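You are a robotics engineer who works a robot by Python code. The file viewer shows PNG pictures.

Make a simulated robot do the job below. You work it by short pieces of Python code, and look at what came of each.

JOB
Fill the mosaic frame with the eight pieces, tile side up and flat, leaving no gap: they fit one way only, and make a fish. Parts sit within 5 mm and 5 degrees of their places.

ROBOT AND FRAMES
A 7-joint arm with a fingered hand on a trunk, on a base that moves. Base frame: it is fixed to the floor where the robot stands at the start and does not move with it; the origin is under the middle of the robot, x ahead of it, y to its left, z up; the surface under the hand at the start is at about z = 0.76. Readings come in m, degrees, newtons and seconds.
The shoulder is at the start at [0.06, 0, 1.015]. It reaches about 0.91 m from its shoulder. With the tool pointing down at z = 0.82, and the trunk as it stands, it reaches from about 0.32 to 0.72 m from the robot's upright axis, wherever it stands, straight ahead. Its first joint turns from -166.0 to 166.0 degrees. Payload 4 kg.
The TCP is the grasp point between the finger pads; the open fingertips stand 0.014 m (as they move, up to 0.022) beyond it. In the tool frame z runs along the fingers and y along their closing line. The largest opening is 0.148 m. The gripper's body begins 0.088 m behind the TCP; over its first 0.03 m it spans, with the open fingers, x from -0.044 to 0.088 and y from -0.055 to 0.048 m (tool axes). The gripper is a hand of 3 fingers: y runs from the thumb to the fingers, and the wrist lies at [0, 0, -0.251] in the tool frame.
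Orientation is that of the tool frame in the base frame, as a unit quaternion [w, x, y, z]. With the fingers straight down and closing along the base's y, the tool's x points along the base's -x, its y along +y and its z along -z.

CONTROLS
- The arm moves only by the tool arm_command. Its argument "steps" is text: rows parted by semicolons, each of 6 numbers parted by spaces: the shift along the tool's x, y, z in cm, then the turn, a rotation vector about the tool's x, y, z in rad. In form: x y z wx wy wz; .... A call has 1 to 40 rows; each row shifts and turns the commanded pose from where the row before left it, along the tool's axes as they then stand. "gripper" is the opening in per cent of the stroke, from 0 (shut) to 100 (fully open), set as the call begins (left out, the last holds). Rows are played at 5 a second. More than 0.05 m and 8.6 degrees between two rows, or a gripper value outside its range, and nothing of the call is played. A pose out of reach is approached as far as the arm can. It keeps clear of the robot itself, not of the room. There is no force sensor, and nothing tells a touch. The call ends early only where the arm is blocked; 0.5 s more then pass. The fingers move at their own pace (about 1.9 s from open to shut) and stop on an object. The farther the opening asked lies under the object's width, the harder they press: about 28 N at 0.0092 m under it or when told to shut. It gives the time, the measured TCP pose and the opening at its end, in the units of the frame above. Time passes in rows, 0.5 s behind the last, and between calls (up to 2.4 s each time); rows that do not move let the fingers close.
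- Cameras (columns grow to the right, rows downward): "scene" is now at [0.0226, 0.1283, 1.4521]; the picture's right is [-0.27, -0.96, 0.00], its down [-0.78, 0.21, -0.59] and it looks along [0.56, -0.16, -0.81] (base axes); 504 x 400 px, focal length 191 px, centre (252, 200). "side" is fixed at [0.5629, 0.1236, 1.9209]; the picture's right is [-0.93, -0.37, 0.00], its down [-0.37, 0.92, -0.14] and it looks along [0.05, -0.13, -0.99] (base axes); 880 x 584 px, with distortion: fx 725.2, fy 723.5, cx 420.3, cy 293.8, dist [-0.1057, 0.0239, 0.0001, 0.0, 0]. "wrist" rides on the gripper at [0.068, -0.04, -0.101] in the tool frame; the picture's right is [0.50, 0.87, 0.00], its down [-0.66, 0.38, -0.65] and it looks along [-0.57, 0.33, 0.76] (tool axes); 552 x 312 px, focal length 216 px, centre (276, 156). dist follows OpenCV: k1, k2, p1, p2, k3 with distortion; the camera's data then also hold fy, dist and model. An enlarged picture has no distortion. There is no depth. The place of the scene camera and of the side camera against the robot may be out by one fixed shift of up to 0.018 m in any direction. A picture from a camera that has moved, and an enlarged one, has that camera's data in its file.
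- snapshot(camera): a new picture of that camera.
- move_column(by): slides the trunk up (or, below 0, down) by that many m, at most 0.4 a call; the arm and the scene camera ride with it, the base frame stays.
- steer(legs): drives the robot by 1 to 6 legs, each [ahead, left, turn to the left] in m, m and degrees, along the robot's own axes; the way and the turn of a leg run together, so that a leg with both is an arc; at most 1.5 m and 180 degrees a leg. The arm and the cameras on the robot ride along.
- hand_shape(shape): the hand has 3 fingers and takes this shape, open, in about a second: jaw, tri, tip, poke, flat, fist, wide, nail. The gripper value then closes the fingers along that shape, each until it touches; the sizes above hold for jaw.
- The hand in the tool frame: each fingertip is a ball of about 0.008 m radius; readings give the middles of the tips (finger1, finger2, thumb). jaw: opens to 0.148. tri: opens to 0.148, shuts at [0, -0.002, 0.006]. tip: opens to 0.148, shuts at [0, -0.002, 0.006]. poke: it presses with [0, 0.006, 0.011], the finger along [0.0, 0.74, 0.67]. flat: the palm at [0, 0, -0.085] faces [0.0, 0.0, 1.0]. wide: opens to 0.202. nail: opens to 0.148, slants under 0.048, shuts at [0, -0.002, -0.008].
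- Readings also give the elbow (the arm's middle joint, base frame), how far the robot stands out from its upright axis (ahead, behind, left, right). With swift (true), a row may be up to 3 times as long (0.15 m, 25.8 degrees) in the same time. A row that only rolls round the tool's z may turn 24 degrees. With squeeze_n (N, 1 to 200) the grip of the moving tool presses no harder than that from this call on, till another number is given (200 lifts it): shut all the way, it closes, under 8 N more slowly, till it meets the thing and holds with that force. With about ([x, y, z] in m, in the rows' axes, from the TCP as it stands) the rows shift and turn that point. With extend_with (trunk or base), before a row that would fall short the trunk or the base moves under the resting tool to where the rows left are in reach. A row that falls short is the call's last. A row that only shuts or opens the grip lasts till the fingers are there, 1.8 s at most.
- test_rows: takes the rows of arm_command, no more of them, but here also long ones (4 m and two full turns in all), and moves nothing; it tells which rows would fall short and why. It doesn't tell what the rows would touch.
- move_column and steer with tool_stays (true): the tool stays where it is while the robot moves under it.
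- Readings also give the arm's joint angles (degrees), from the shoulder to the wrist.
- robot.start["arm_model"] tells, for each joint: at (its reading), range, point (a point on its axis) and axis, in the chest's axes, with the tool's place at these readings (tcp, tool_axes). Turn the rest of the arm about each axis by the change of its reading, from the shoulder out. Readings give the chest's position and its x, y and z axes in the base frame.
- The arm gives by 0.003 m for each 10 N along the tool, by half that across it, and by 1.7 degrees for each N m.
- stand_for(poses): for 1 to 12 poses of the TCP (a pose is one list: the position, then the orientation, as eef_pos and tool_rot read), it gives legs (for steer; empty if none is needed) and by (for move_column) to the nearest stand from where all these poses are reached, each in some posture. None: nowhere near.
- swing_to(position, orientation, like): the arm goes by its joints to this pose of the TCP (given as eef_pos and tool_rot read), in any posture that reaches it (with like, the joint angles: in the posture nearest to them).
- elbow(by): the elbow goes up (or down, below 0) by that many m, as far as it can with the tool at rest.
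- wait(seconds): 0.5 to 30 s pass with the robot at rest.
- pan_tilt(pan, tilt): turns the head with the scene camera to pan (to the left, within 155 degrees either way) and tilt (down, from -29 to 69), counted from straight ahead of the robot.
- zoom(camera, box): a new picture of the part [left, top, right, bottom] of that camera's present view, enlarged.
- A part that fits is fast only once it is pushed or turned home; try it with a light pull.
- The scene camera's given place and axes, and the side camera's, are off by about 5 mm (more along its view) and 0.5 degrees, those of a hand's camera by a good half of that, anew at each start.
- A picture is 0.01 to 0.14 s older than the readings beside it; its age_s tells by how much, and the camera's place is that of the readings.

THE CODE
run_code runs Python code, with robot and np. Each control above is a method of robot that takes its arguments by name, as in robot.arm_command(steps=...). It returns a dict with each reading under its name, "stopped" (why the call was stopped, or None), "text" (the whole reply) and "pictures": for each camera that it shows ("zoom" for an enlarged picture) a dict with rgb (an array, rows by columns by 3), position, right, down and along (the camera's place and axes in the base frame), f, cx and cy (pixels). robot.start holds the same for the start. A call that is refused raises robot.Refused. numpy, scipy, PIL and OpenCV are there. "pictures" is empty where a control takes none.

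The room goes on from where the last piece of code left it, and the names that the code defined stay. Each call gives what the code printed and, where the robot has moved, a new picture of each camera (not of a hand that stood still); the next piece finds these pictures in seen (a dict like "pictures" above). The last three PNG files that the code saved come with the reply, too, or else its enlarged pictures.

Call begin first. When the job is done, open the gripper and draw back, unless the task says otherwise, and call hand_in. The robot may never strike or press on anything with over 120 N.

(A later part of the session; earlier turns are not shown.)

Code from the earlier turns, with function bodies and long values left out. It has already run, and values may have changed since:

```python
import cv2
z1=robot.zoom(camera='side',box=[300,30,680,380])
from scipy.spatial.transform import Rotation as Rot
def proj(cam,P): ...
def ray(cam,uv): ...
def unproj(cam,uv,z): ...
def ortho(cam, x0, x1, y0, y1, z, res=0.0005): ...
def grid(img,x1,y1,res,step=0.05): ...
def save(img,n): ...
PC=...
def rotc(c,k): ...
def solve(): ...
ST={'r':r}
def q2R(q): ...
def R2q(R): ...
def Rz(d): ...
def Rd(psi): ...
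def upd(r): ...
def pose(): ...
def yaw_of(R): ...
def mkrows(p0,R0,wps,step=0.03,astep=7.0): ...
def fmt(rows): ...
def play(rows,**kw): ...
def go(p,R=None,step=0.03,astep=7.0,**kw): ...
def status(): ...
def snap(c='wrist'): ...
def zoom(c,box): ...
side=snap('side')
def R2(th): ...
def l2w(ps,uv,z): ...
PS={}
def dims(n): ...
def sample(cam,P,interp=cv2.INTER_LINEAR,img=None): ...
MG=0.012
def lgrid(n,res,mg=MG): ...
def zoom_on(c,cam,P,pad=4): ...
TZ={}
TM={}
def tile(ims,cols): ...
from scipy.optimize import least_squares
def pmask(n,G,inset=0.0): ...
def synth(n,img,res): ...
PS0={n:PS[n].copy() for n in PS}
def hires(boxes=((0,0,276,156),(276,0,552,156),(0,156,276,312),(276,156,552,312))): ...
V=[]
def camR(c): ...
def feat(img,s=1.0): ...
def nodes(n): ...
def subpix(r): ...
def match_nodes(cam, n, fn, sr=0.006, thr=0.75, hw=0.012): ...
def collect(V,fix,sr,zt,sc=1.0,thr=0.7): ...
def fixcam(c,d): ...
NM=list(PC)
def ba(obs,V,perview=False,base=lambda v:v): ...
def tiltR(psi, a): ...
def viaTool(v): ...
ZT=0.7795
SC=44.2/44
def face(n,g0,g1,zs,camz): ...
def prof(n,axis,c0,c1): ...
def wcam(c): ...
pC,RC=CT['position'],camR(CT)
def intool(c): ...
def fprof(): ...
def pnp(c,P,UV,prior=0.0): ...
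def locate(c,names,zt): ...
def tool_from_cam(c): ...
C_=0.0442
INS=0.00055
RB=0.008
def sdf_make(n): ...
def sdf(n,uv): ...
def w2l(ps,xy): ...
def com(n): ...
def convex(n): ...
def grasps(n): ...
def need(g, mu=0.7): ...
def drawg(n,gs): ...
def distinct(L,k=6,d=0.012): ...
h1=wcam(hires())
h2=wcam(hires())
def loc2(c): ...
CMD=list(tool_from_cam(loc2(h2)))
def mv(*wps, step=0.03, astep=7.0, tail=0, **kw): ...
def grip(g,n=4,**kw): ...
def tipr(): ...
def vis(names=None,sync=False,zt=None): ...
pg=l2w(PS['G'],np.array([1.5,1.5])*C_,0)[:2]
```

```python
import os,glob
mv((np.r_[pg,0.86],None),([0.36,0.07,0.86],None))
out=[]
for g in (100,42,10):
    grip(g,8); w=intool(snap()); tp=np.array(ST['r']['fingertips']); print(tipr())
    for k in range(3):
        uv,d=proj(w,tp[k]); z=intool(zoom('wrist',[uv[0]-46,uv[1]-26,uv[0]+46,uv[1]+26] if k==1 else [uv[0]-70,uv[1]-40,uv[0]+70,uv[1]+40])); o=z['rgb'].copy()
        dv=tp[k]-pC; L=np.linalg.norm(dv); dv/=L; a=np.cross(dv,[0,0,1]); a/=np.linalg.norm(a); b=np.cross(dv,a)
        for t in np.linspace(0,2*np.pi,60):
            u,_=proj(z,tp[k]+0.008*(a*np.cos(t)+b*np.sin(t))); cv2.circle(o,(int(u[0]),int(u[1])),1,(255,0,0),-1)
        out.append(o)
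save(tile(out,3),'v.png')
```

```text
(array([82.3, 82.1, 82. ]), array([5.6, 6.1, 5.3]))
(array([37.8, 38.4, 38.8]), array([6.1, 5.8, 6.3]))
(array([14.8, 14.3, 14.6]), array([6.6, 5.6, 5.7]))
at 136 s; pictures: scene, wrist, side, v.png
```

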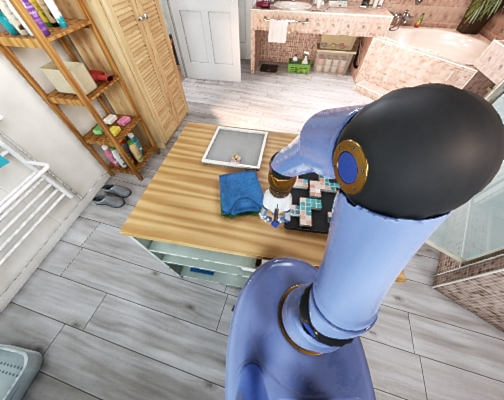

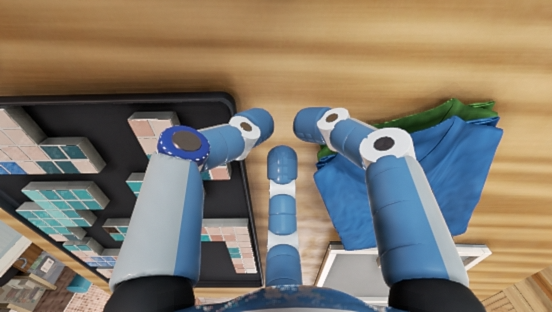

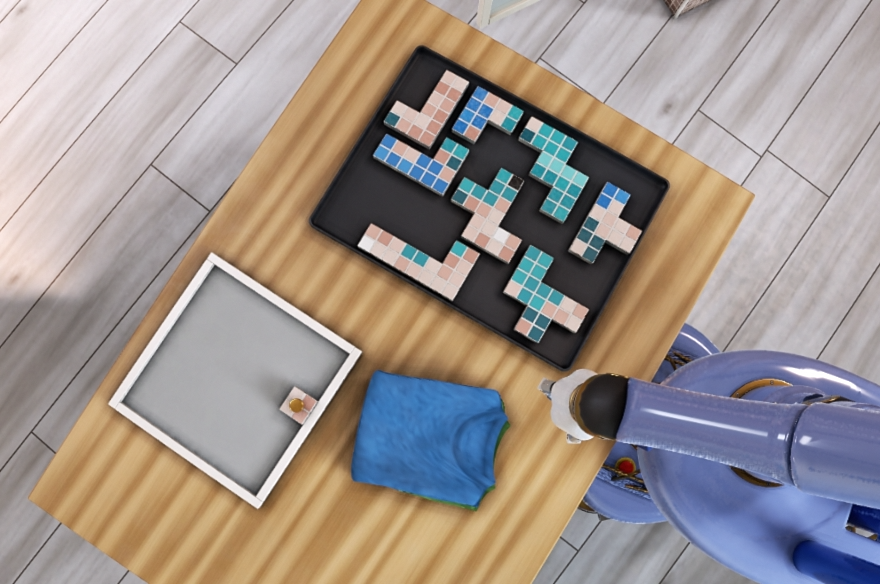

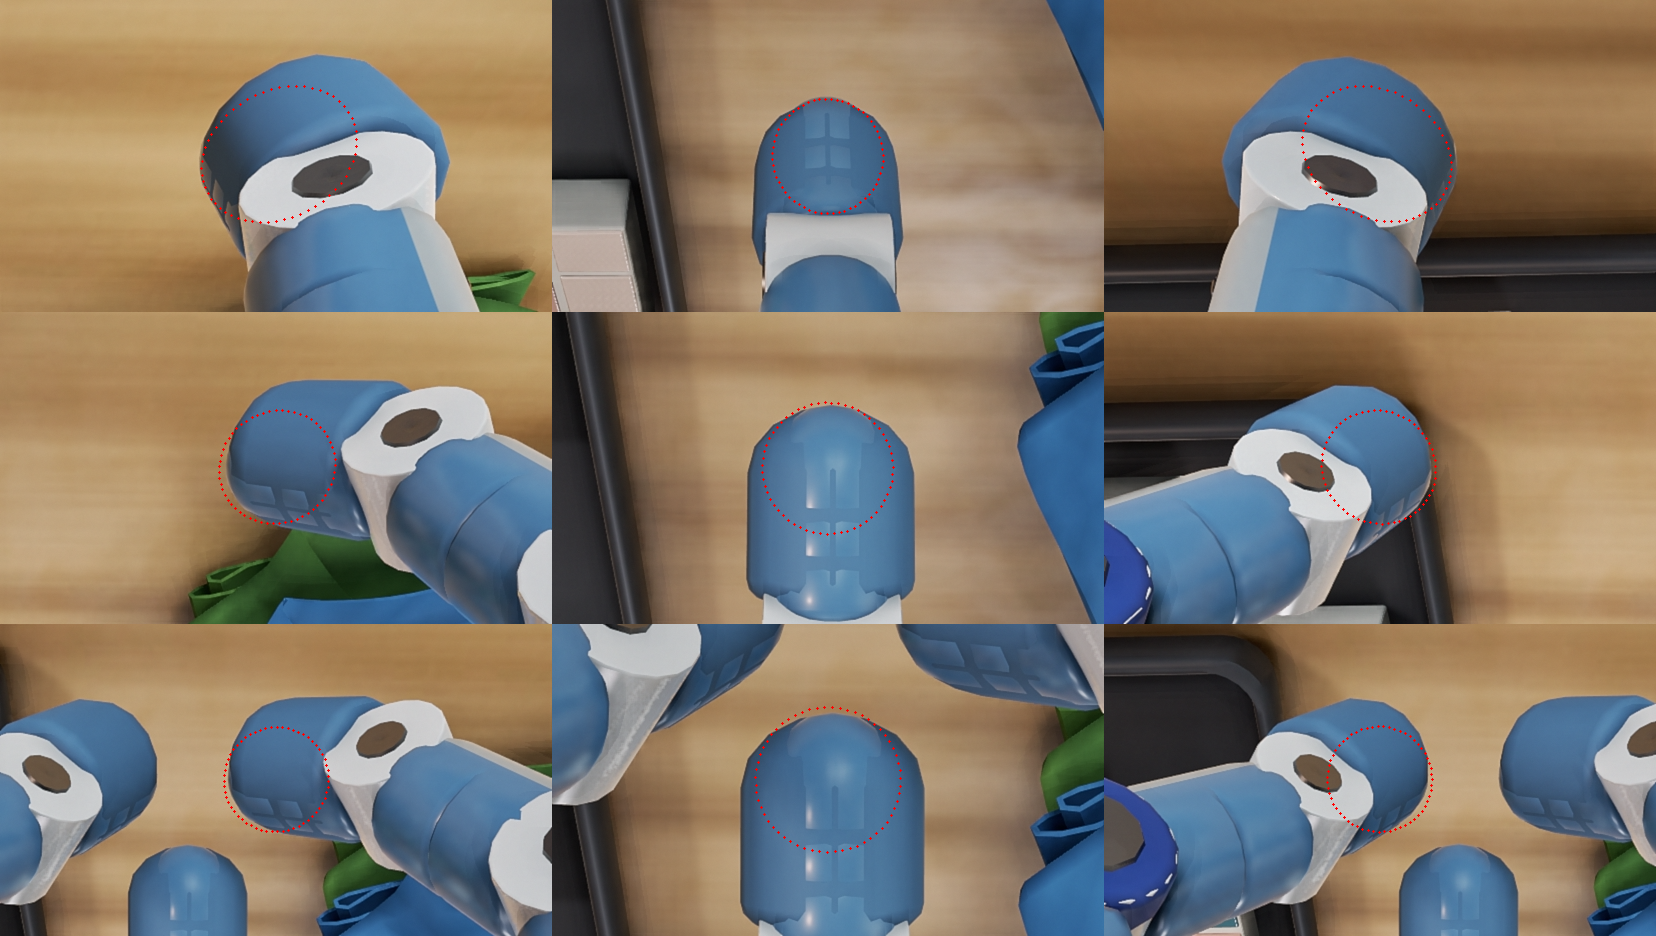

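```python
pt=np.array([0.35,0.105])
for g in (8,42,68):
    mv((np.r_[pt,0.80],Rd(-70)),gripper=g,tail=6); print(g,tipr()); vis(sync=True)
    mv((np.r_[pt,0.78],Rd(-70),0.01),(np.r_[pt,0.7735],None,0.003),tail=2); vis(); print(pose()[0],tipr())
    mv((np.r_[pt,0.772],None,0.003),tail=2); vis(); print(pose()[0],tipr())
    mv((np.r_[pt,0.80],None))
mv((np.r_[pt,0.85],None))
save(snap()['rgb'],'v.png')
```

```text
8 (array([14.2, 13.5, 14. ]), array([5.6, 6.3, 5.8]))
vis [347.77 105.93 799.16] yaw -69.82 [-0.25 -0.43] vs cmd [-2.23  0.93 -0.84] 0.18 rms 0.08
vis [352.05 103.22 773.31] yaw -69.94 [-0.13 -0.1 ] vs cmd [ 2.05 -1.78 -0.19] 0.06 rms 0.10
[0.3512 0.1027 0.7748] (array([14.2, 13.5, 14. ]), array([5.6, 6.3, 5.8]))
vis [350.15 104.66 774.54] yaw -69.81 [0.15 0.03] vs cmd [ 0.15 -0.34  2.54] 0.19 rms 0.07
[0.351  0.1027 0.7747] (array([14.2, 13.5, 14. ]), array([5.6, 6.3, 5.8]))
42 (array([40.1, 39.6, 39.2]), array([6.3, 6.2, 5.5]))
vis [351.3  104.81 800.45] yaw -69.83 [0.25 0.03] vs cmd [ 1.3  -0.19  0.45] 0.17 rms 0.07
vis [350.31 104.78 773.76] yaw -70.43 [-0.13 -0.02] vs cmd [ 0.31 -0.22  0.26] -0.43 rms 0.12
[0.3519 0.1031 0.7749] (array([38.4, 39.7, 39.2]), array([6.1, 5. , 5.5]))
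vis [350.2  104.93 774.04] yaw -70.41 [ 0.12 -0.05] vs cmd [ 0.2  -0.07  2.04] -0.41 rms 0.11
[0.3518 0.1032 0.7751] (array([38.4, 39.3, 39.2]), array([6.1, 6.7, 5.5]))
68 (array([57.5, 57.8, 58.1]), array([5.2, 6.2, 5.9]))
vis [350.14 104.25 798.44] yaw -70.37 [-0.37 -0.14] vs cmd [ 0.14 -0.75 -1.56] -0.37 rms 0.09
vis [350.25 105.31 773.83] yaw -69.88 [0.41 0.28] vs cmd [0.25 0.31 0.33] 0.12 rms 0.09
[0.3514 0.1044 0.7752] (array([57.5, 57.4, 58.1]), array([5.2, 6.1, 5.9]))
vis [348.68 106.21 774.49] yaw -69.75 [0.43 0.29] vs cmd [-1.32  1.21  2.49] 0.25 rms 0.05
[0.3512 0.1044 0.7749] (array([58.4, 57.7, 58.1]), array([6.4, 6.2, 5.9]))
at 152 s; pictures: scene, wrist, side, v.png
```

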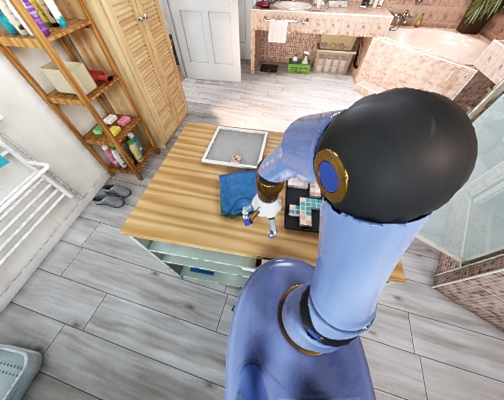

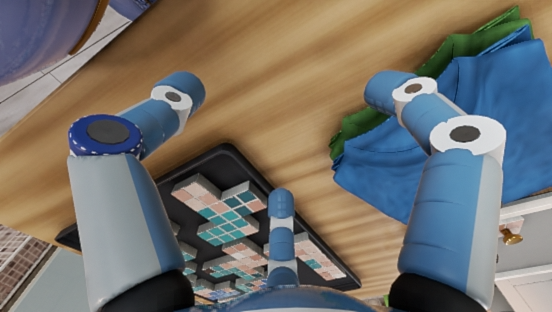

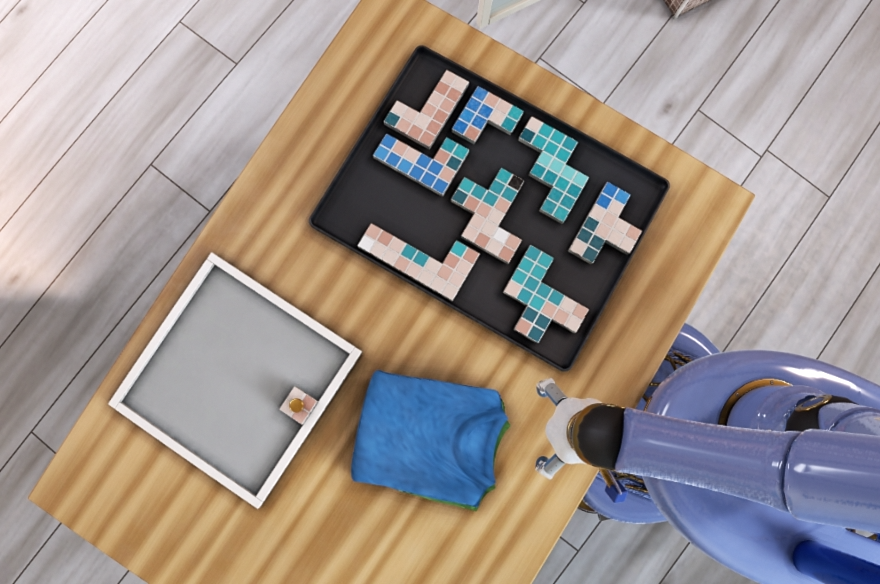

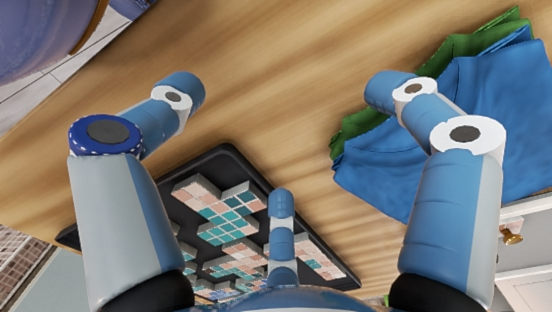

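```python
r0=(C_-2*INS+2*RB)/1.5
def mk(c,a,r,pre=0.005): return dict(c=np.array(c,float),a=a,r=r,pre=pre)
k_=RB-INS
TF=np.array([[C_-k_,2*C_-k_],[2*C_-k_,C_-k_],[2*C_+k_,2*C_+k_]])
GP={'A':mk([C_+k_-r0,0.100],0,r0),'B':mk([C_+k_-r0,0.068],0,r0),'C':mk([0.064,C_-k_+r0],30,r0),
 'D':mk([0.0618,0.0266],15,0.0355),'E':mk([1.5*C_,2*C_+k_-r0],90,r0),'G':mk([2*C_+k_-r0,1.5*C_],0,r0),'H':mk([1.5*C_,-k_+r0],30,r0),'F':mk(TF.mean(0),45,0.0355,0.009)}
def gE(g): return np.array([[np.cos(np.radians(g['a']+120*k)),np.sin(np.radians(g['a']+120*k))] for k in range(3)])
# tray: inner edge of the rim in the frame of A
tc=np.array([[0.85-30*.0005,0.02-157*.0005],[0.85-132*.0005,0.02-872*.0005],[0.85-985*.0005,0.02-20*.0005]])+[0.0015,0.013]
print(w2l(PS['A'],tc))
TRP=PS['A'].copy(); tl=w2l(TRP,tc); TR=[-0.0105+0.007,tl[1,0]-0.007,tl[0,1]+0.007,tl[2,1]-0.007]
def clear(n,g,others,tray=True):
    E=gE(g); out=[]
    for k in range(3):
        P=l2w(PS[n],g['c']+(g['r']+g['pre']+0.003)*E[k],0); d={}
        for m in others:
            if m!=n: d[m]=float(sdf(m,w2l(PS[m],P)[None])[0])-0.010
        if tray:
            l=w2l(TRP,P); d['rim']=min(l[0]-TR[0],TR[1]-l[0],l[1]-TR[2],TR[3]-l[1])-0.010
        m=min(d,key=d.get); out.append((m,round(d[m]*1000,1)))
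    return out
for n in PC:
    g=GP[n]; print(n,((sdf(n,g['c']+g['r']*gE(g))-RB)*1000).round(1),((sdf(n,g['c']+(g['r']+g['pre'])*gE(g))-RB)*1000).round(1),clear(n,g,NM))
im=ortho(side,0.30,0.85,-0.45,0.02,0.78,0.0005)
for n in PC:
    g=GP[n]
    for e in gE(g):
        P=l2w(PS[n],g['c']+(g['r']+g['pre']+0.002)*e,0)-[0.0015,0.013,0]; cv2.circle(im,(int((0.02-P[1])/.0005),int((0.85-P[0])/.0005)),20,(255,255,0),1)
save(im,'v.png')
```

```text
[[-0.00959368 -0.08974481]
 [ 0.35152508 -0.09044127]
 [-0.00904063  0.39264321]]
A [-0.  0.  0.] [5.  2.5 2.5] [('E', 43.3), ('rim', np.float64(-17.9)), ('rim', np.float64(-18.0))]
B [-0.  0.  0.] [5.  2.5 2.5] [('C', -9.7), ('E', 30.5), ('rim', np.float64(44.4))]
C [-0.1 -0.1  0. ] [2.4 2.4 5. ] [('D', -5.1), ('B', -5.8), ('rim', np.float64(31.2))]
D [ 0.1 -0.   0.2] [5.  3.5 5.1] [('rim', np.float64(-15.8)), ('F', 37.6), ('C', -9.3)]
E [-0.1  0.   0. ] [4.9 2.5 2.6] [('F', 37.3), ('A', 26.2), ('B', 38.1)]
F [ 0.3 -0.1 -0.1] [ 6.7 -1.7 -1.7] [('rim', np.float64(29.0)), ('E', 29.6), ('D', 30.6)]
G [-0.1  0.   0. ] [4.9 2.5 2.6] [('H', 43.0), ('rim', np.float64(29.1)), ('rim', np.float64(35.5))]
H [-0. -0.  0.] [2.5 2.5 5. ] [('rim', np.float64(22.1)), ('rim', np.float64(22.3)), ('F', 4.1)]
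at 152 s; pictures: v.png
```

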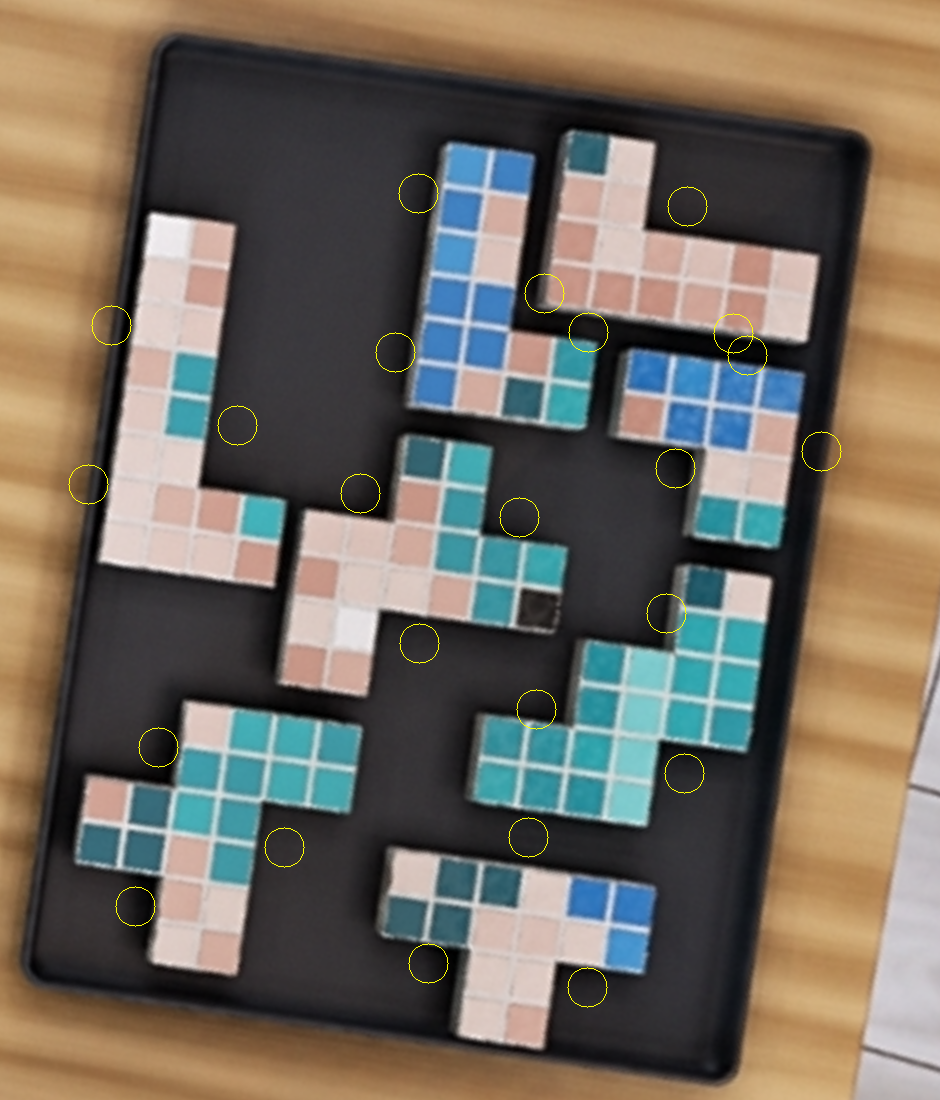

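```python
def g_of_r(r): return float(np.clip((r-0.008)/0.074*100+0.8,0,100))
def wrap(a): return (a+180)%360-180
def base(): return np.array(ST['r']['robot x, y, heading'],float)
def azim(p): b=base(); return np.degrees(np.arctan2(p[1]-b[1],p[0]-b[0]))
def q7est(p,psi): return wrap(-90-psi+azim(p))
def gopsi(p,psi,step=0.03,**kw):
    # move with the turn made in the direction that joint 7 allows
    y0=yaw_of(CMD[1]); q0=ST['r']['joint angles'][6]; qe=q0+wrap(q7est(CMD[0],y0)-q0)
    dq=q7est(p,psi)-qe; d=-dq+wrap(azim(p)-azim(CMD[0])); d=d+wrap(psi-(y0+d))
    n=int(abs(d)//80)+1; p0=CMD[0].copy()
    return mv(*[(p0+(np.array(p)-p0)*(i+1)/n,Rd(y0+d*(i+1)/n)) for i in range(n)],step=step,**kw)
def gpose(n,k,ps=None):
    ps=PS[n] if ps is None else ps; g=GP[n]; e=gE(g)[k]; d=R2(ps[2])@np.array([-e[1],-e[0]])
    return l2w(ps,g['c'],0)[:2],wrap(np.degrees(np.arctan2(d[1],d[0]))+90)
def L3(G): G=np.asarray(G)*SC; return np.stack([-G[...,1],-G[...,0],0*G[...,0]],-1)
def fit6(c,n,R,t,srs=(0.008,0.002),thr=0.7):
    for sr in srs:
        m=match_nodes(c,n,lambda G:L3(G)@R.T+t,sr=sr,thr=thr,hw=0.009)
        if len(m)<3: return None
        D=np.array([x[3] for x in m]); cnt=(np.linalg.norm(D[:,None]-D[None],axis=2)<0.003).sum(1); md=D[np.argmax(cnt)]
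        m=[x for x in m if np.linalg.norm(x[3]-md)<0.004]
        X=L3(np.array([x[0] for x in m])); UV=np.array([x[1] for x in m]); X0=X.mean(0); t0=R@X0+t
        def f(d): return np.r_[(proj(c,(X-X0)@(Rot.from_rotvec(d[3:]).as_matrix()@R).T+t0+d[:3])[0]-UV).ravel(),d[3:]*3]
        s=least_squares(f,np.zeros(6),loss='soft_l1',f_scale=0.3,x_scale=0.001)
        R=Rot.from_rotvec(s.x[3:]).as_matrix()@R; t=t0+s.x[:3]-R@X0
    return R,t,len(m),s.fun[:-3].std()
HELD={}
def inhand(h=None,show=True):
    h=hires() if h is None else h; n=HELD['n']; f=fit6(intool(h),n,HELD['R'],HELD['t'])
    if f is None: print('piece not found in hand'); return None
    R,t,k,e=f; HELD['R'],HELD['t']=R,t; cc=R@L3(GP[n]['c']/SC)+t
    if show: print('inhand',n,'grip centre',(cc*1000).round(2),'tilt',np.degrees(R[:2,2]).round(2),'yaw %.2f'%np.degrees(np.arctan2(R[1,0],R[0,0])),'n',k,'rms %.2f'%e)
    return h
def sethold(n,zt):
    HELD['n']=n; HELD['R']=CMD[1].T@Rz(np.degrees(PS[n][2])); HELD['t']=CMD[1].T@(np.r_[PS[n][:2],zt]-CMD[0])
for k in range(3): p,psi=gpose('H',k); print(k,p,psi,q7est(p,psi))
p,psi=gpose('H',2)
gopsi(np.r_[p,0.84],psi,gripper=g_of_r(r0+0.005),tail=2); status(); print(tipr()); vis(sync=True)
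mv((np.r_[p,0.803],Rd(psi),0.01),tail=1); vis(sync=True); print(tipr())
save(hires()['rgb'],'v.png')
```

```text
0 [ 0.3867533  -0.22429235] -38.36004000566723 -81.65874660762725
1 [ 0.3867533  -0.22429235] -158.3600400056672 38.34125339237272
2 [ 0.3867533  -0.22429235] 81.6399599943328 158.34125339237272
p [ 0.3878 -0.2248  0.841 ] yaw 81.73 tilt [0.28 0.55] open 0.0729 q [-18.0, 43.0, -68.7, 117.4, 50.3, 56.6, 110.6] base [-0.0004, -0.0006, 0.0] t 158.1
(array([44.3, 43.3, 44.9]), array([6.2, 6. , 5.5]))
vis [ 387.6  -226.12  840.86] yaw 81.76 [0.13 0.44] vs cmd [ 0.85 -1.83  0.86] 0.12 rms 0.16
vis [ 386.31 -224.64  803.07] yaw 81.64 [ 0.15 -0.04] vs cmd [-0.44 -0.34  0.07] 0.0 rms 0.00
(array([44.3, 43.3, 44.9]), array([6.2, 6. , 5.5]))
at 159 s; pictures: scene, wrist, side, v.png
```

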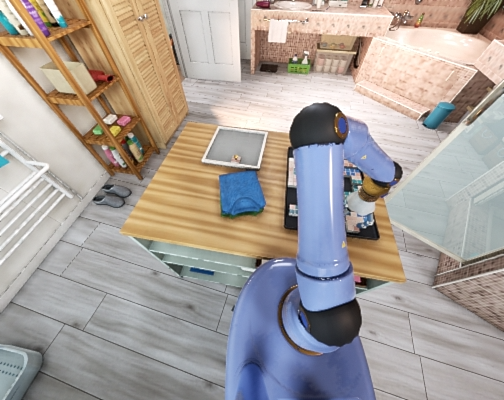

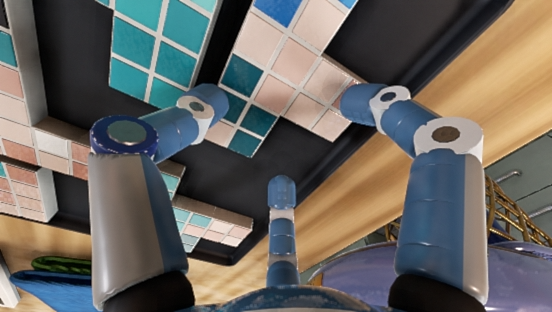

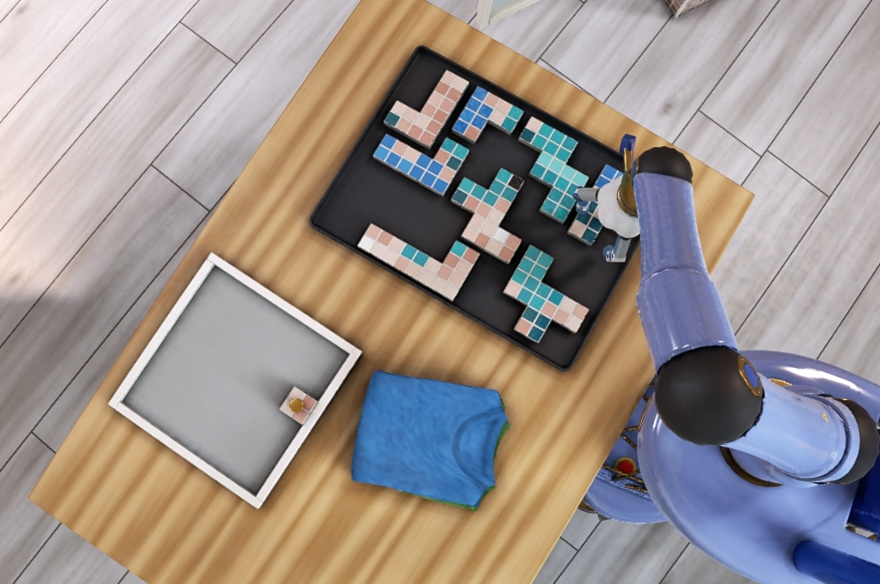

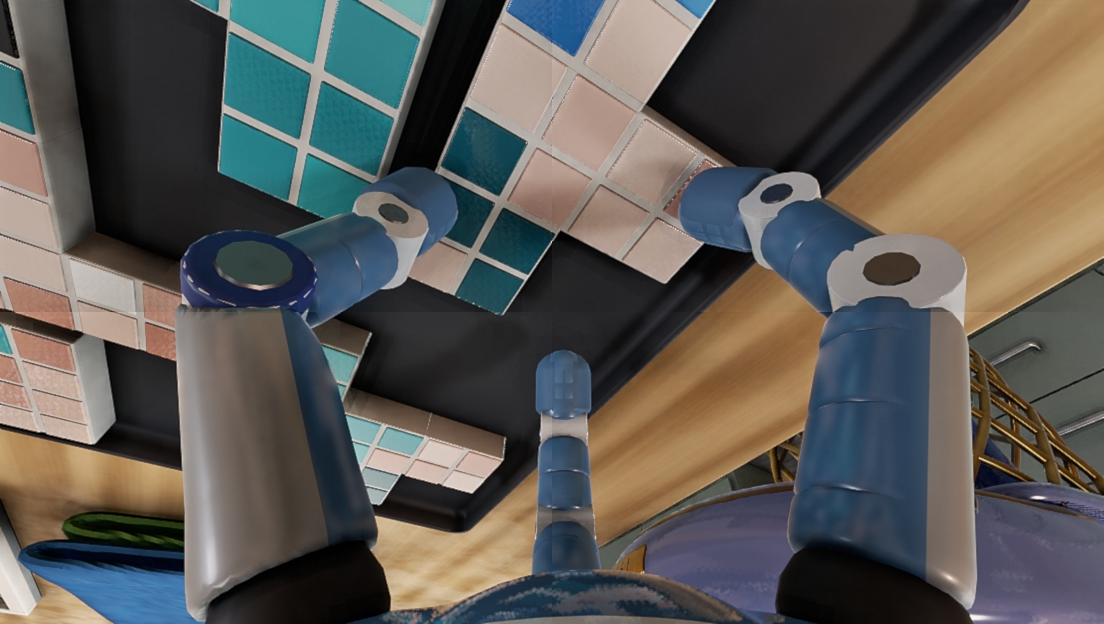

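```python
status(); print(CMD[0])
def outline(n):
    segs=[]
    for a,b in PC[n]:
        if (a-1,b) not in PC[n]: segs.append([(b,a),(b+1,a)])
        if (a+1,b) not in PC[n]: segs.append([(b,a+1),(b+1,a+1)])
        if (a,b-1) not in PC[n]: segs.append([(b,a),(b,a+1)])
        if (a,b+1) not in PC[n]: segs.append([(b+1,a),(b+1,a+1)])
    return np.array(segs)*C_
def overlay(c,names=NM,zt=None,img=None,ps=None):
    o=c['rgb'].copy() if img is None else img
    for n in names:
        for s in outline(n):
            uv,d=proj(c,l2w((ps or PS)[n],s,ZT if zt is None else zt))
            if (d>0.02).all(): cv2.line(o,tuple(int(v) for v in uv[0]),tuple(int(v) for v in uv[1]),(255,0,0),1)
    return o
h=wcam(hires()); save(overlay(h),'v.png'); print({k:v for k,v in h.items() if k!='rgb'})
```

```text
p [ 0.3861 -0.2231  0.8028] yaw 81.40 tilt [ 0.16 -0.01] open 0.0729 q [-15.3, 46.0, -63.6, 119.2, 55.2, 51.8, 107.8] base [-0.0004, -0.0006, 0.0] t 159.3
[ 0.38631136 -0.22463597  0.80307021]
{'position': array([ 0.41968141, -0.29594082,  0.90715965]), 'right': array([-0.93037146, -0.36641257, -0.0097558 ]), 'down': array([-0.28297029,  0.70091283,  0.65470906]), 'along': array([-0.23305398,  0.61189509, -0.7558545 ]), 'f': 433.0, 'cx': 552.0, 'cy': 312.0, 'age_s': 0.042, 'tp': array([ 0.3861, -0.2231,  0.8028]), 'tR': array([[-1.49509338e-01, -9.88756290e-01,  2.82093091e-03],
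       [-9.88760291e-01,  1.49509338e-01, -2.12069983e-04],
       [-2.12069983e-04, -2.82093091e-03, -9.99995999e-01]]), 'tips': array([[ 0.0387,  0.0216,  0.0062],
       [-0.0372,  0.0222,  0.006 ],
       [ 0.    , -0.0449,  0.0055]]), 'q': array([-15.3,  46. , -63.6, 119.2,  55.2,  51.8, 107.8])}
at 159 s; pictures: v.png
```

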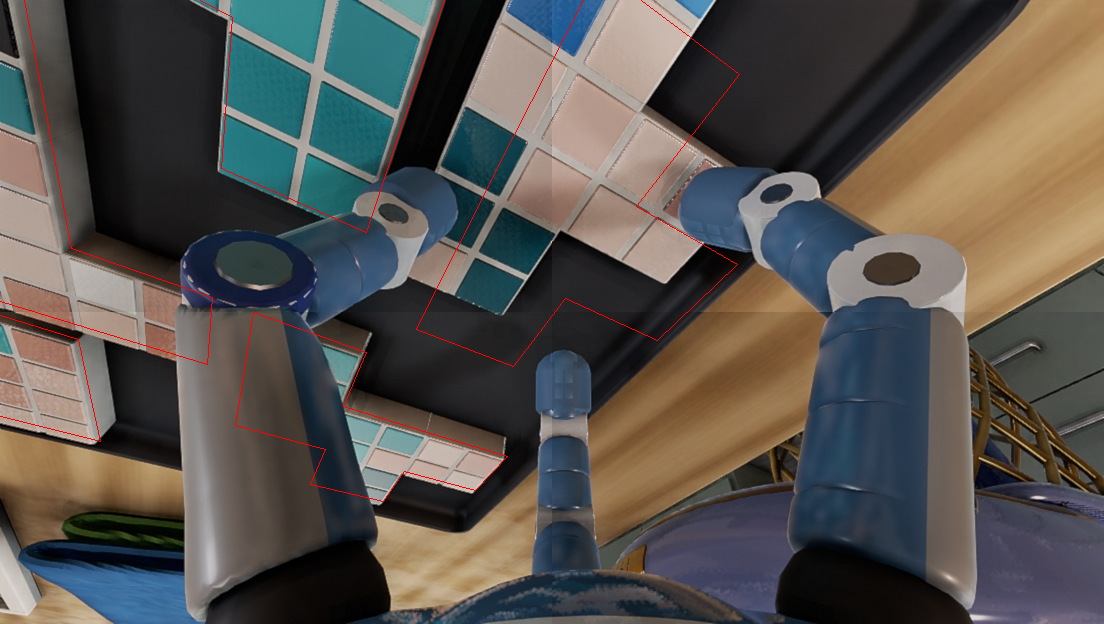

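```python
mv((np.r_[p,0.90],None))
zt1=zoom('side',[300,30,680,380])
w=wcam(hires())
save(np.hstack([ortho(z1['pictures']['zoom'],0.28,0.85,-0.45,0.02,0.78,0.0007),ortho(zt1,0.28,0.85,-0.45,0.02,0.78,0.0007)]),'o.png')
save(overlay(w),'v.png'); status()
```

```text
p [ 0.389  -0.2231  0.9001] yaw 81.40 tilt [ 0.24 -0.1 ] open 0.0729 q [-24.3, 38.7, -77.2, 114.7, 43.4, 63.0, 116.0] base [-0.0004, -0.0006, 0.0] t 160.4
at 160 s; pictures: scene, wrist, side, o.png, v.png
```

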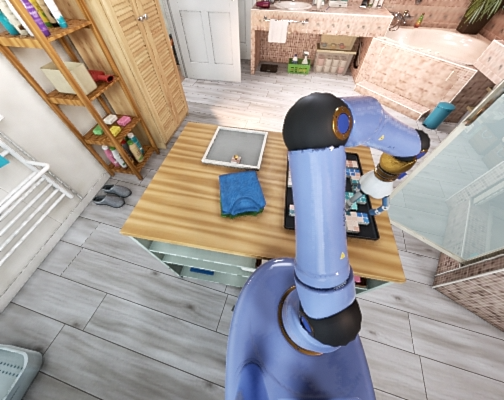

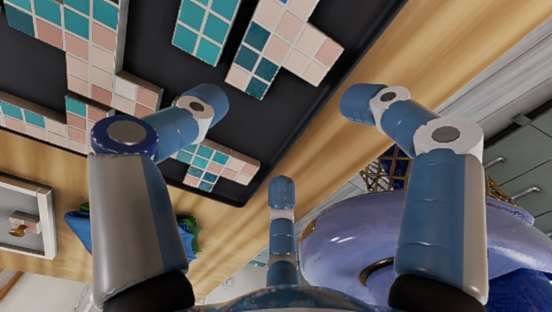

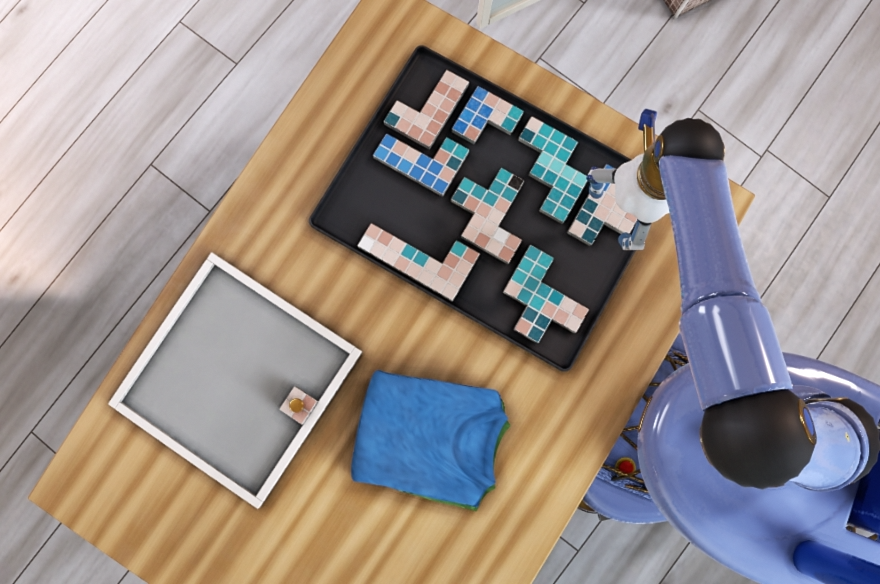

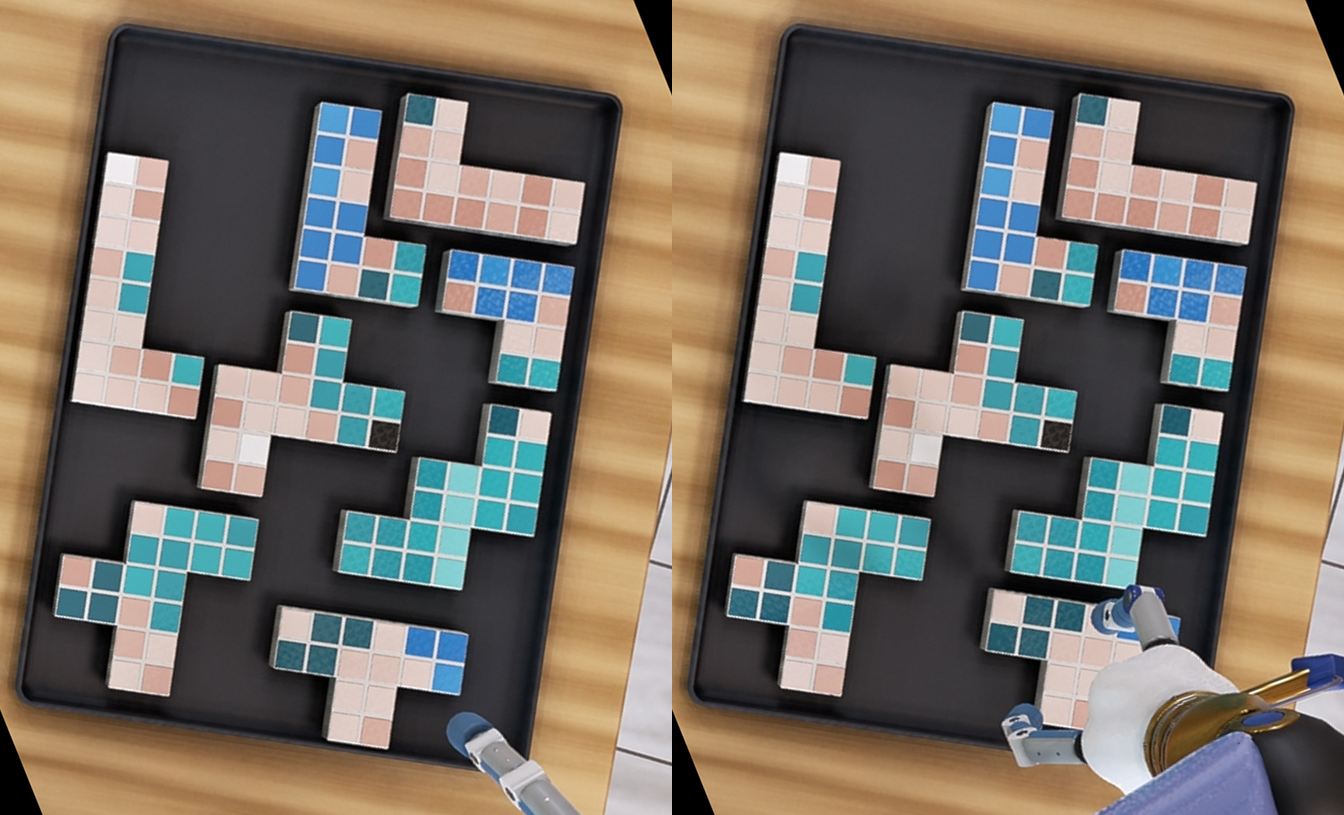

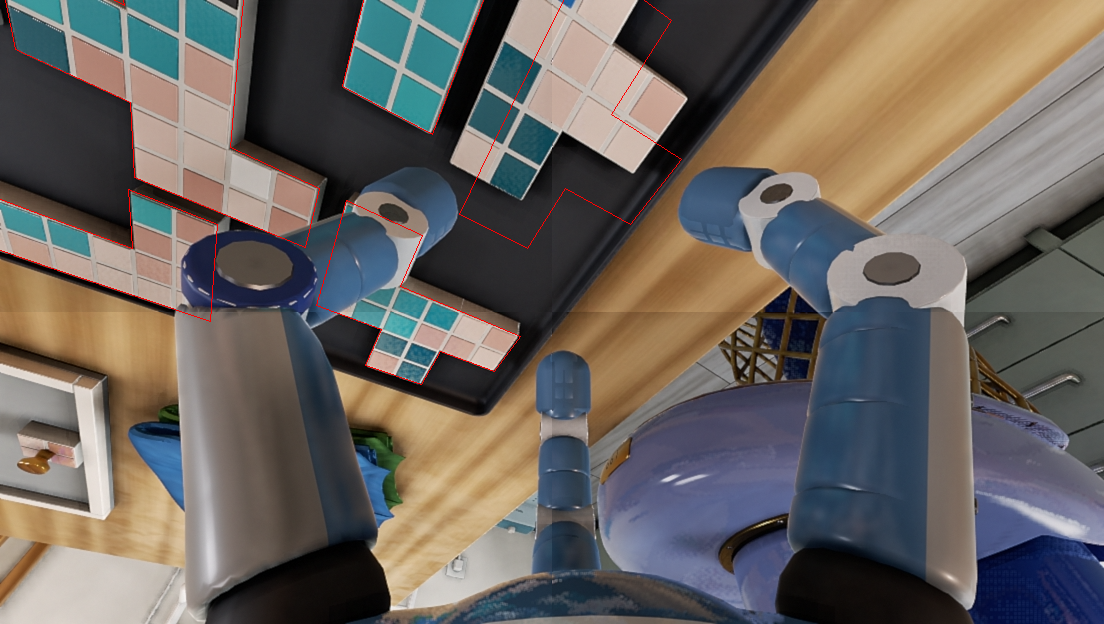

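```python
SIDEFIX=np.zeros(6)
P=[];UV=[]
for n in 'ABCDEFG':
    c=TZ[n]; m=match_nodes(c,n,lambda G:l2w(PS0[n],G*44.33/44,0.78),sr=0.002)
    for x_ in m: P.append(l2w(PS[n],x_[0]*SC,ZT)); UV.append((x_[1]-[c['cx'],c['cy']])/c['f'])
c0=dict(TZ['A']); c0.update(f=1.0,cx=0,cy=0); P=np.array(P); UV=np.array(UV)
s=least_squares(lambda d:np.r_[(proj(fixcam(c0,d),P)[0]-UV).ravel()*1150/0.3,d[:3]/0.015,d[3:]/0.009],np.zeros(6),x_scale=0.001); SIDEFIX=s.x
print(SIDEFIX,s.fun[:-6].std()*0.3)
def scam(c): return fixcam(c,SIDEFIX)
def coarse(cam,n,ctr,zt,rad=0.05,angs=None):
    res=0.001; L=0.125+rad; I=feat(ortho(cam,ctr[0]-L,ctr[0]+L,ctr[1]-L,ctr[1]+L,zt,res)); best=(-1,)
    T0=cv2.resize(TM[n],None,fx=.25,fy=.25,interpolation=cv2.INTER_AREA); T0=feat(T0); g=np.arange(-0.12,0.1201,res)
    X,Y=np.meshgrid(-g,-g,indexing='ij')
    for a in angs:
        d=np.stack([X,Y],-1)@R2(np.radians(a)); G=np.stack([-d[...,1],-d[...,0]],-1)/SC+com(n)/SC
        T=cv2.remap(T0,((G[...,0]+MG)/res-.5).astype(np.float32),((G[...,1]+MG)/res-.5).astype(np.float32),cv2.INTER_LINEAR)
        M=pmask(n,G,0.002); T=T*M[...,None]; T=T-(T[M].mean(0))*M[...,None]
        num=cv2.matchTemplate(I,T.astype(np.float32),cv2.TM_CCORR); den=cv2.matchTemplate((I**2).sum(-1),M.astype(np.float32),cv2.TM_CCORR)
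        r=num/np.sqrt(np.maximum(den,1e-3)*(T**2).sum()); i,j=np.unravel_index(np.argmax(r),r.shape)
        if r[i,j]>best[0]: best=(r[i,j],a,ctr[0]+L-0.12-i*res,ctr[1]+L-0.12-j*res)
    th=np.radians(best[1]); cm=com(n); o=np.array(best[2:])-R2(th)@np.array([-cm[1],-cm[0]])
    return np.r_[o,th],best[0]
def refine(cam,n,ps,zt,srs=(0.004,0.002),thr=0.7):
    for sr in srs:
        m=match_nodes(cam,n,lambda G:l2w(ps,G*SC,zt),sr=sr,thr=thr,hw=0.009)
        if len(m)<2: return ps,0,9
        X=np.array([x[0] for x in m])*SC; W=np.array([unproj(cam,x[1],zt)[:2] for x in m])
        s=least_squares(lambda q:(l2w(q,X,0)[:,:2]-W).ravel()*1000,ps,loss='cauchy',f_scale=0.2,x_scale=[.001,.001,.01]); ps=s.x
    return ps,len(m),np.median(np.abs(s.fun))*1.5
ZP={n:ZT for n in PC}
def cen(n,ps=None): return l2w(PS[n] if ps is None else ps,com(n),0)[:2]
def sidezoom(ctr,zt,L=0.095):
    return scam(zoom_on('side',scam(side),[[ctr[0]+a,ctr[1]+b,zt] for a,b in((L,0),(-L,0),(0,L),(0,-L),(.7*L,.7*L),(-.7*L,.7*L),(.7*L,-.7*L),(-.7*L,-.7*L))]))
def refind(n,rad=0.05,da=20,cam=None,store=True):
    c0=cen(n); a0=np.degrees(PS[n][2]); zt=ZP[n]
    ps,sc=coarse(cam or sidezoom(c0,zt,0.09+rad),n,c0,zt,rad,a0+np.arange(-da,da+.1,2))
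    ps,k,e=refine(cam or sidezoom(cen(n,ps),zt),n,ps,zt)
    print(n,'score %.2f nodes %d rms %.2f'%(sc,k,e),'centre',(cen(n,ps)*1000).round(1),'ang %.2f'%np.degrees(ps[2]),'moved',((cen(n,ps)-c0)*1000).round(1),round(wrap(np.degrees(ps[2])-a0),2))
    if store and k>=3: PS[n]=ps
    return ps
gopsi([0.42,-0.02,0.93],-40); status()
for n in NM: refind(n,store=(n in 'HC'))
for n in 'FGH': print(n,clear(n,GP[n],NM))
```

```text
[-0.00121033  0.00894029  0.00131169 -0.0017905  -0.00446445  0.00186304] 0.0991033896237608
p [ 0.4223 -0.0183  0.9284] yaw -39.99 tilt [ 0.07 -0.15] open 0.0729 q [-25.5, 8.9, -30.7, 119.1, 5.4, 53.3, -58.3] base [-0.0004, -0.0006, 0.0] t 168.0
A score 0.81 nodes 9 rms 0.04 centre [641.2 -58.2] ang -8.31 moved [-0.1  0. ] -0.08
B score 0.89 nodes 7 rms 0.01 centre [ 699.5 -212.9] ang -8.41 moved [ 0.2 -0.2] -0.04
C score 0.82 nodes 7 rms 0.04 centre [ 724.3 -298.5] ang -8.35 moved [-0.1  0. ] -0.43
D score 0.88 nodes 5 rms 0.05 centre [ 633.9 -327.2] ang -8.57 moved [ 0.  -0.2] -0.11
E score 0.88 nodes 9 rms 0.02 centre [ 567.4 -173.4] ang -8.37 moved [ 0.1 -0.1] -0.01
F score 0.90 nodes 9 rms 0.03 centre [ 497.5 -285.1] ang -8.34 moved [ 0.  -0.1] -0.02
G score 0.63 nodes 5 rms 0.09 centre [441.9 -74.5] ang -8.34 moved [ 0.  -0.1] -0.03
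H score 0.87 nodes 7 rms 0.03 centre [ 397.4 -252. ] ang -8.66 moved [ 11.8 -27.9] -0.3
F [('rim', np.float64(29.0)), ('E', 29.6), ('D', 30.6)]
G [('H', 68.9), ('rim', np.float64(29.1)), ('rim', np.float64(35.5))]
H [('rim', np.float64(36.0)), ('rim', np.float64(38.2)), ('F', -11.6)]
at 168 s; pictures: scene, wrist, side, 385_zoom.png, 386_zoom.png, 387_zoom.png
```

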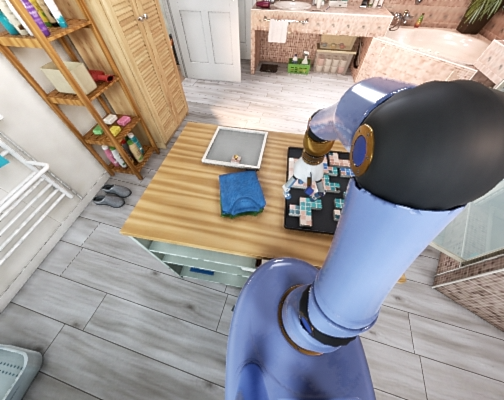

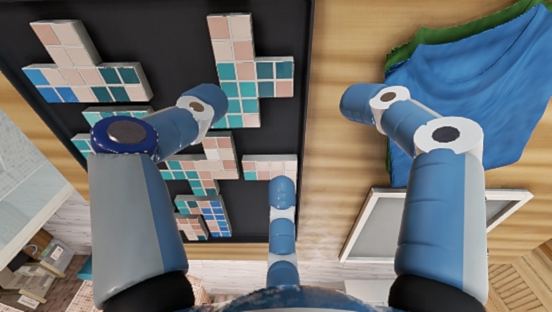

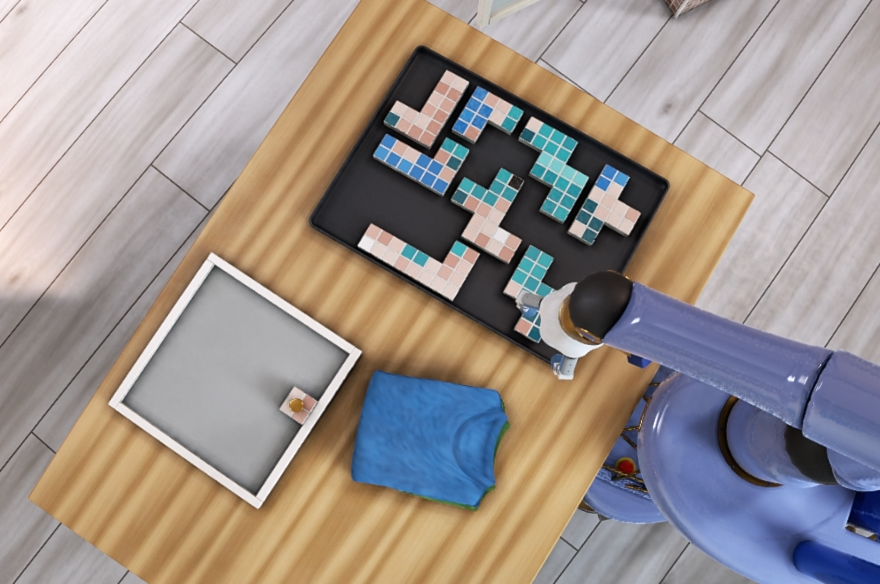

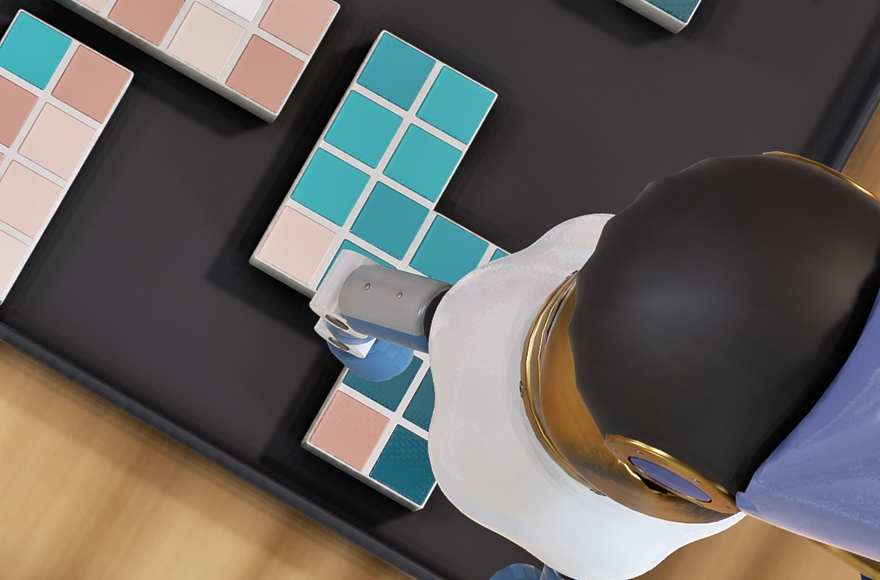

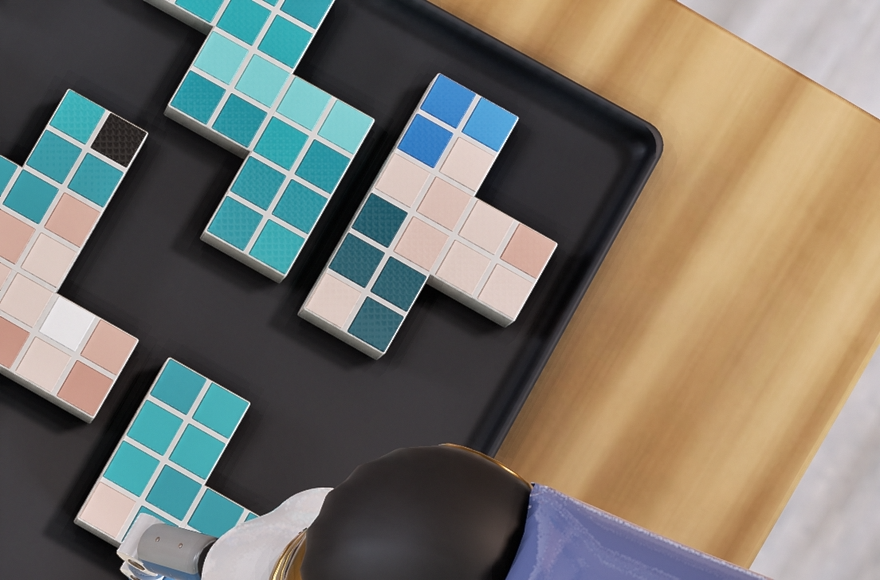

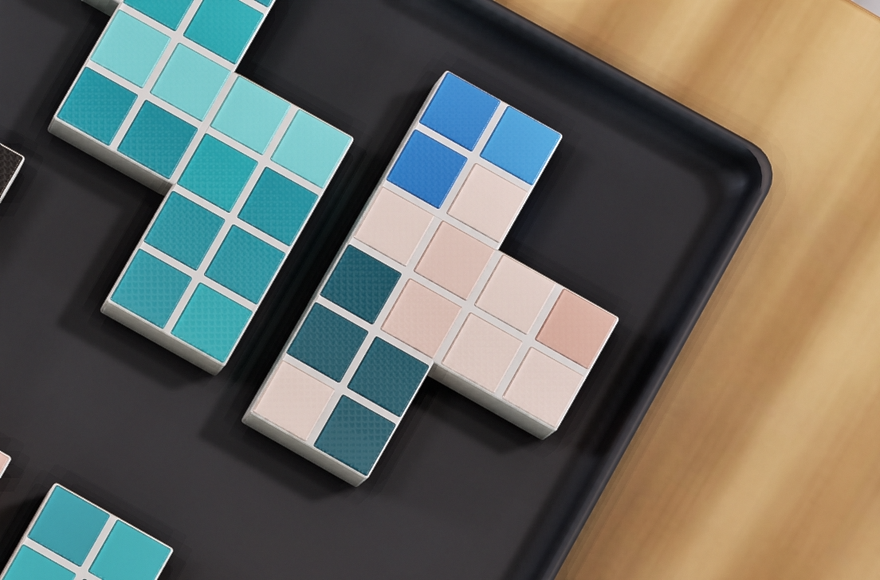

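```python
def check(n,h=None,others=()):
    # pose of piece n seen from the hand -> true tool pose in the world, taking PS[n] as true
    h=hires() if h is None else h; c=intool(h)
    R=CMD[1].T@Rz(np.degrees(PS[n][2])); t=CMD[1].T@(np.r_[PS[n][:2],ZP[n]]-CMD[0])
    f=fit6(c,n,R,t)
    if f is None or f[2]<4: save(overlay(wcam(h),[n],ZP[n]),'v.png'); raise RuntimeError('piece not where expected %s'%(f,))
    R,t,k,e=f; Rt=Rz(np.degrees(PS[n][2]))@R.T; pt=np.r_[PS[n][:2],ZP[n]]-Rt@t
    print('check',n,'k',k,'rms %.2f'%e,'tool-cmd',((pt-CMD[0])*1000).round(2),'yaw',round(wrap(yaw_of(Rt)-yaw_of(CMD[1])),2),'tilt',np.degrees(Rt[:2,2]).round(2))
    return pt,Rt,h
def resync(pt,Rt):
    CMD[0]=pt.copy(); CMD[1]=Rz(wrap(yaw_of(Rt)-yaw_of(CMD[1])))@CMD[1]
for k in range(3): p,psi=gpose('G',k); print(k,p,psi,q7est(p,psi))
n='G'; p,psi=gpose(n,2)
gopsi(np.r_[p,0.90],psi,gripper=g_of_r(r0+0.005)); mv((np.r_[p,0.83],None),tail=1); status(); vis(sync=True)
mv((np.r_[p,0.803],Rd(psi),0.01),tail=1); pt,Rt,h=check(n); print(tipr())
save(overlay(wcam(h)),'v.png')
```

```text
0 [ 0.43456274 -0.06336383] -8.31220227289208 -89.89873290026742
1 [ 0.43456274 -0.06336383] -128.31220227289202 30.101267099732524
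2 [ 0.43456274 -0.06336383] 111.68779772710798 150.10126709973252
p [ 0.4361 -0.0625  0.8273] yaw 111.60 tilt [-0.22 -0.13] open 0.0729 q [-39.9, 36.9, -60.9, 121.3, 44.4, 48.5, 109.9] base [-0.0004, -0.0006, 0.0] t 175.4
vis [435.73 -62.   827.36] yaw 111.79 [-0.27 -0.14] vs cmd [ 1.17  1.37 -2.64] 0.1 rms 0.31
check G k 8 rms 0.38 tool-cmd [0.49 0.26 0.95] yaw 0.09 tilt [0.2 0. ]
(array([44.3, 44.5, 44.9]), array([6.2, 6.3, 5.5]))
at 176 s; pictures: scene, wrist, side, v.png
```

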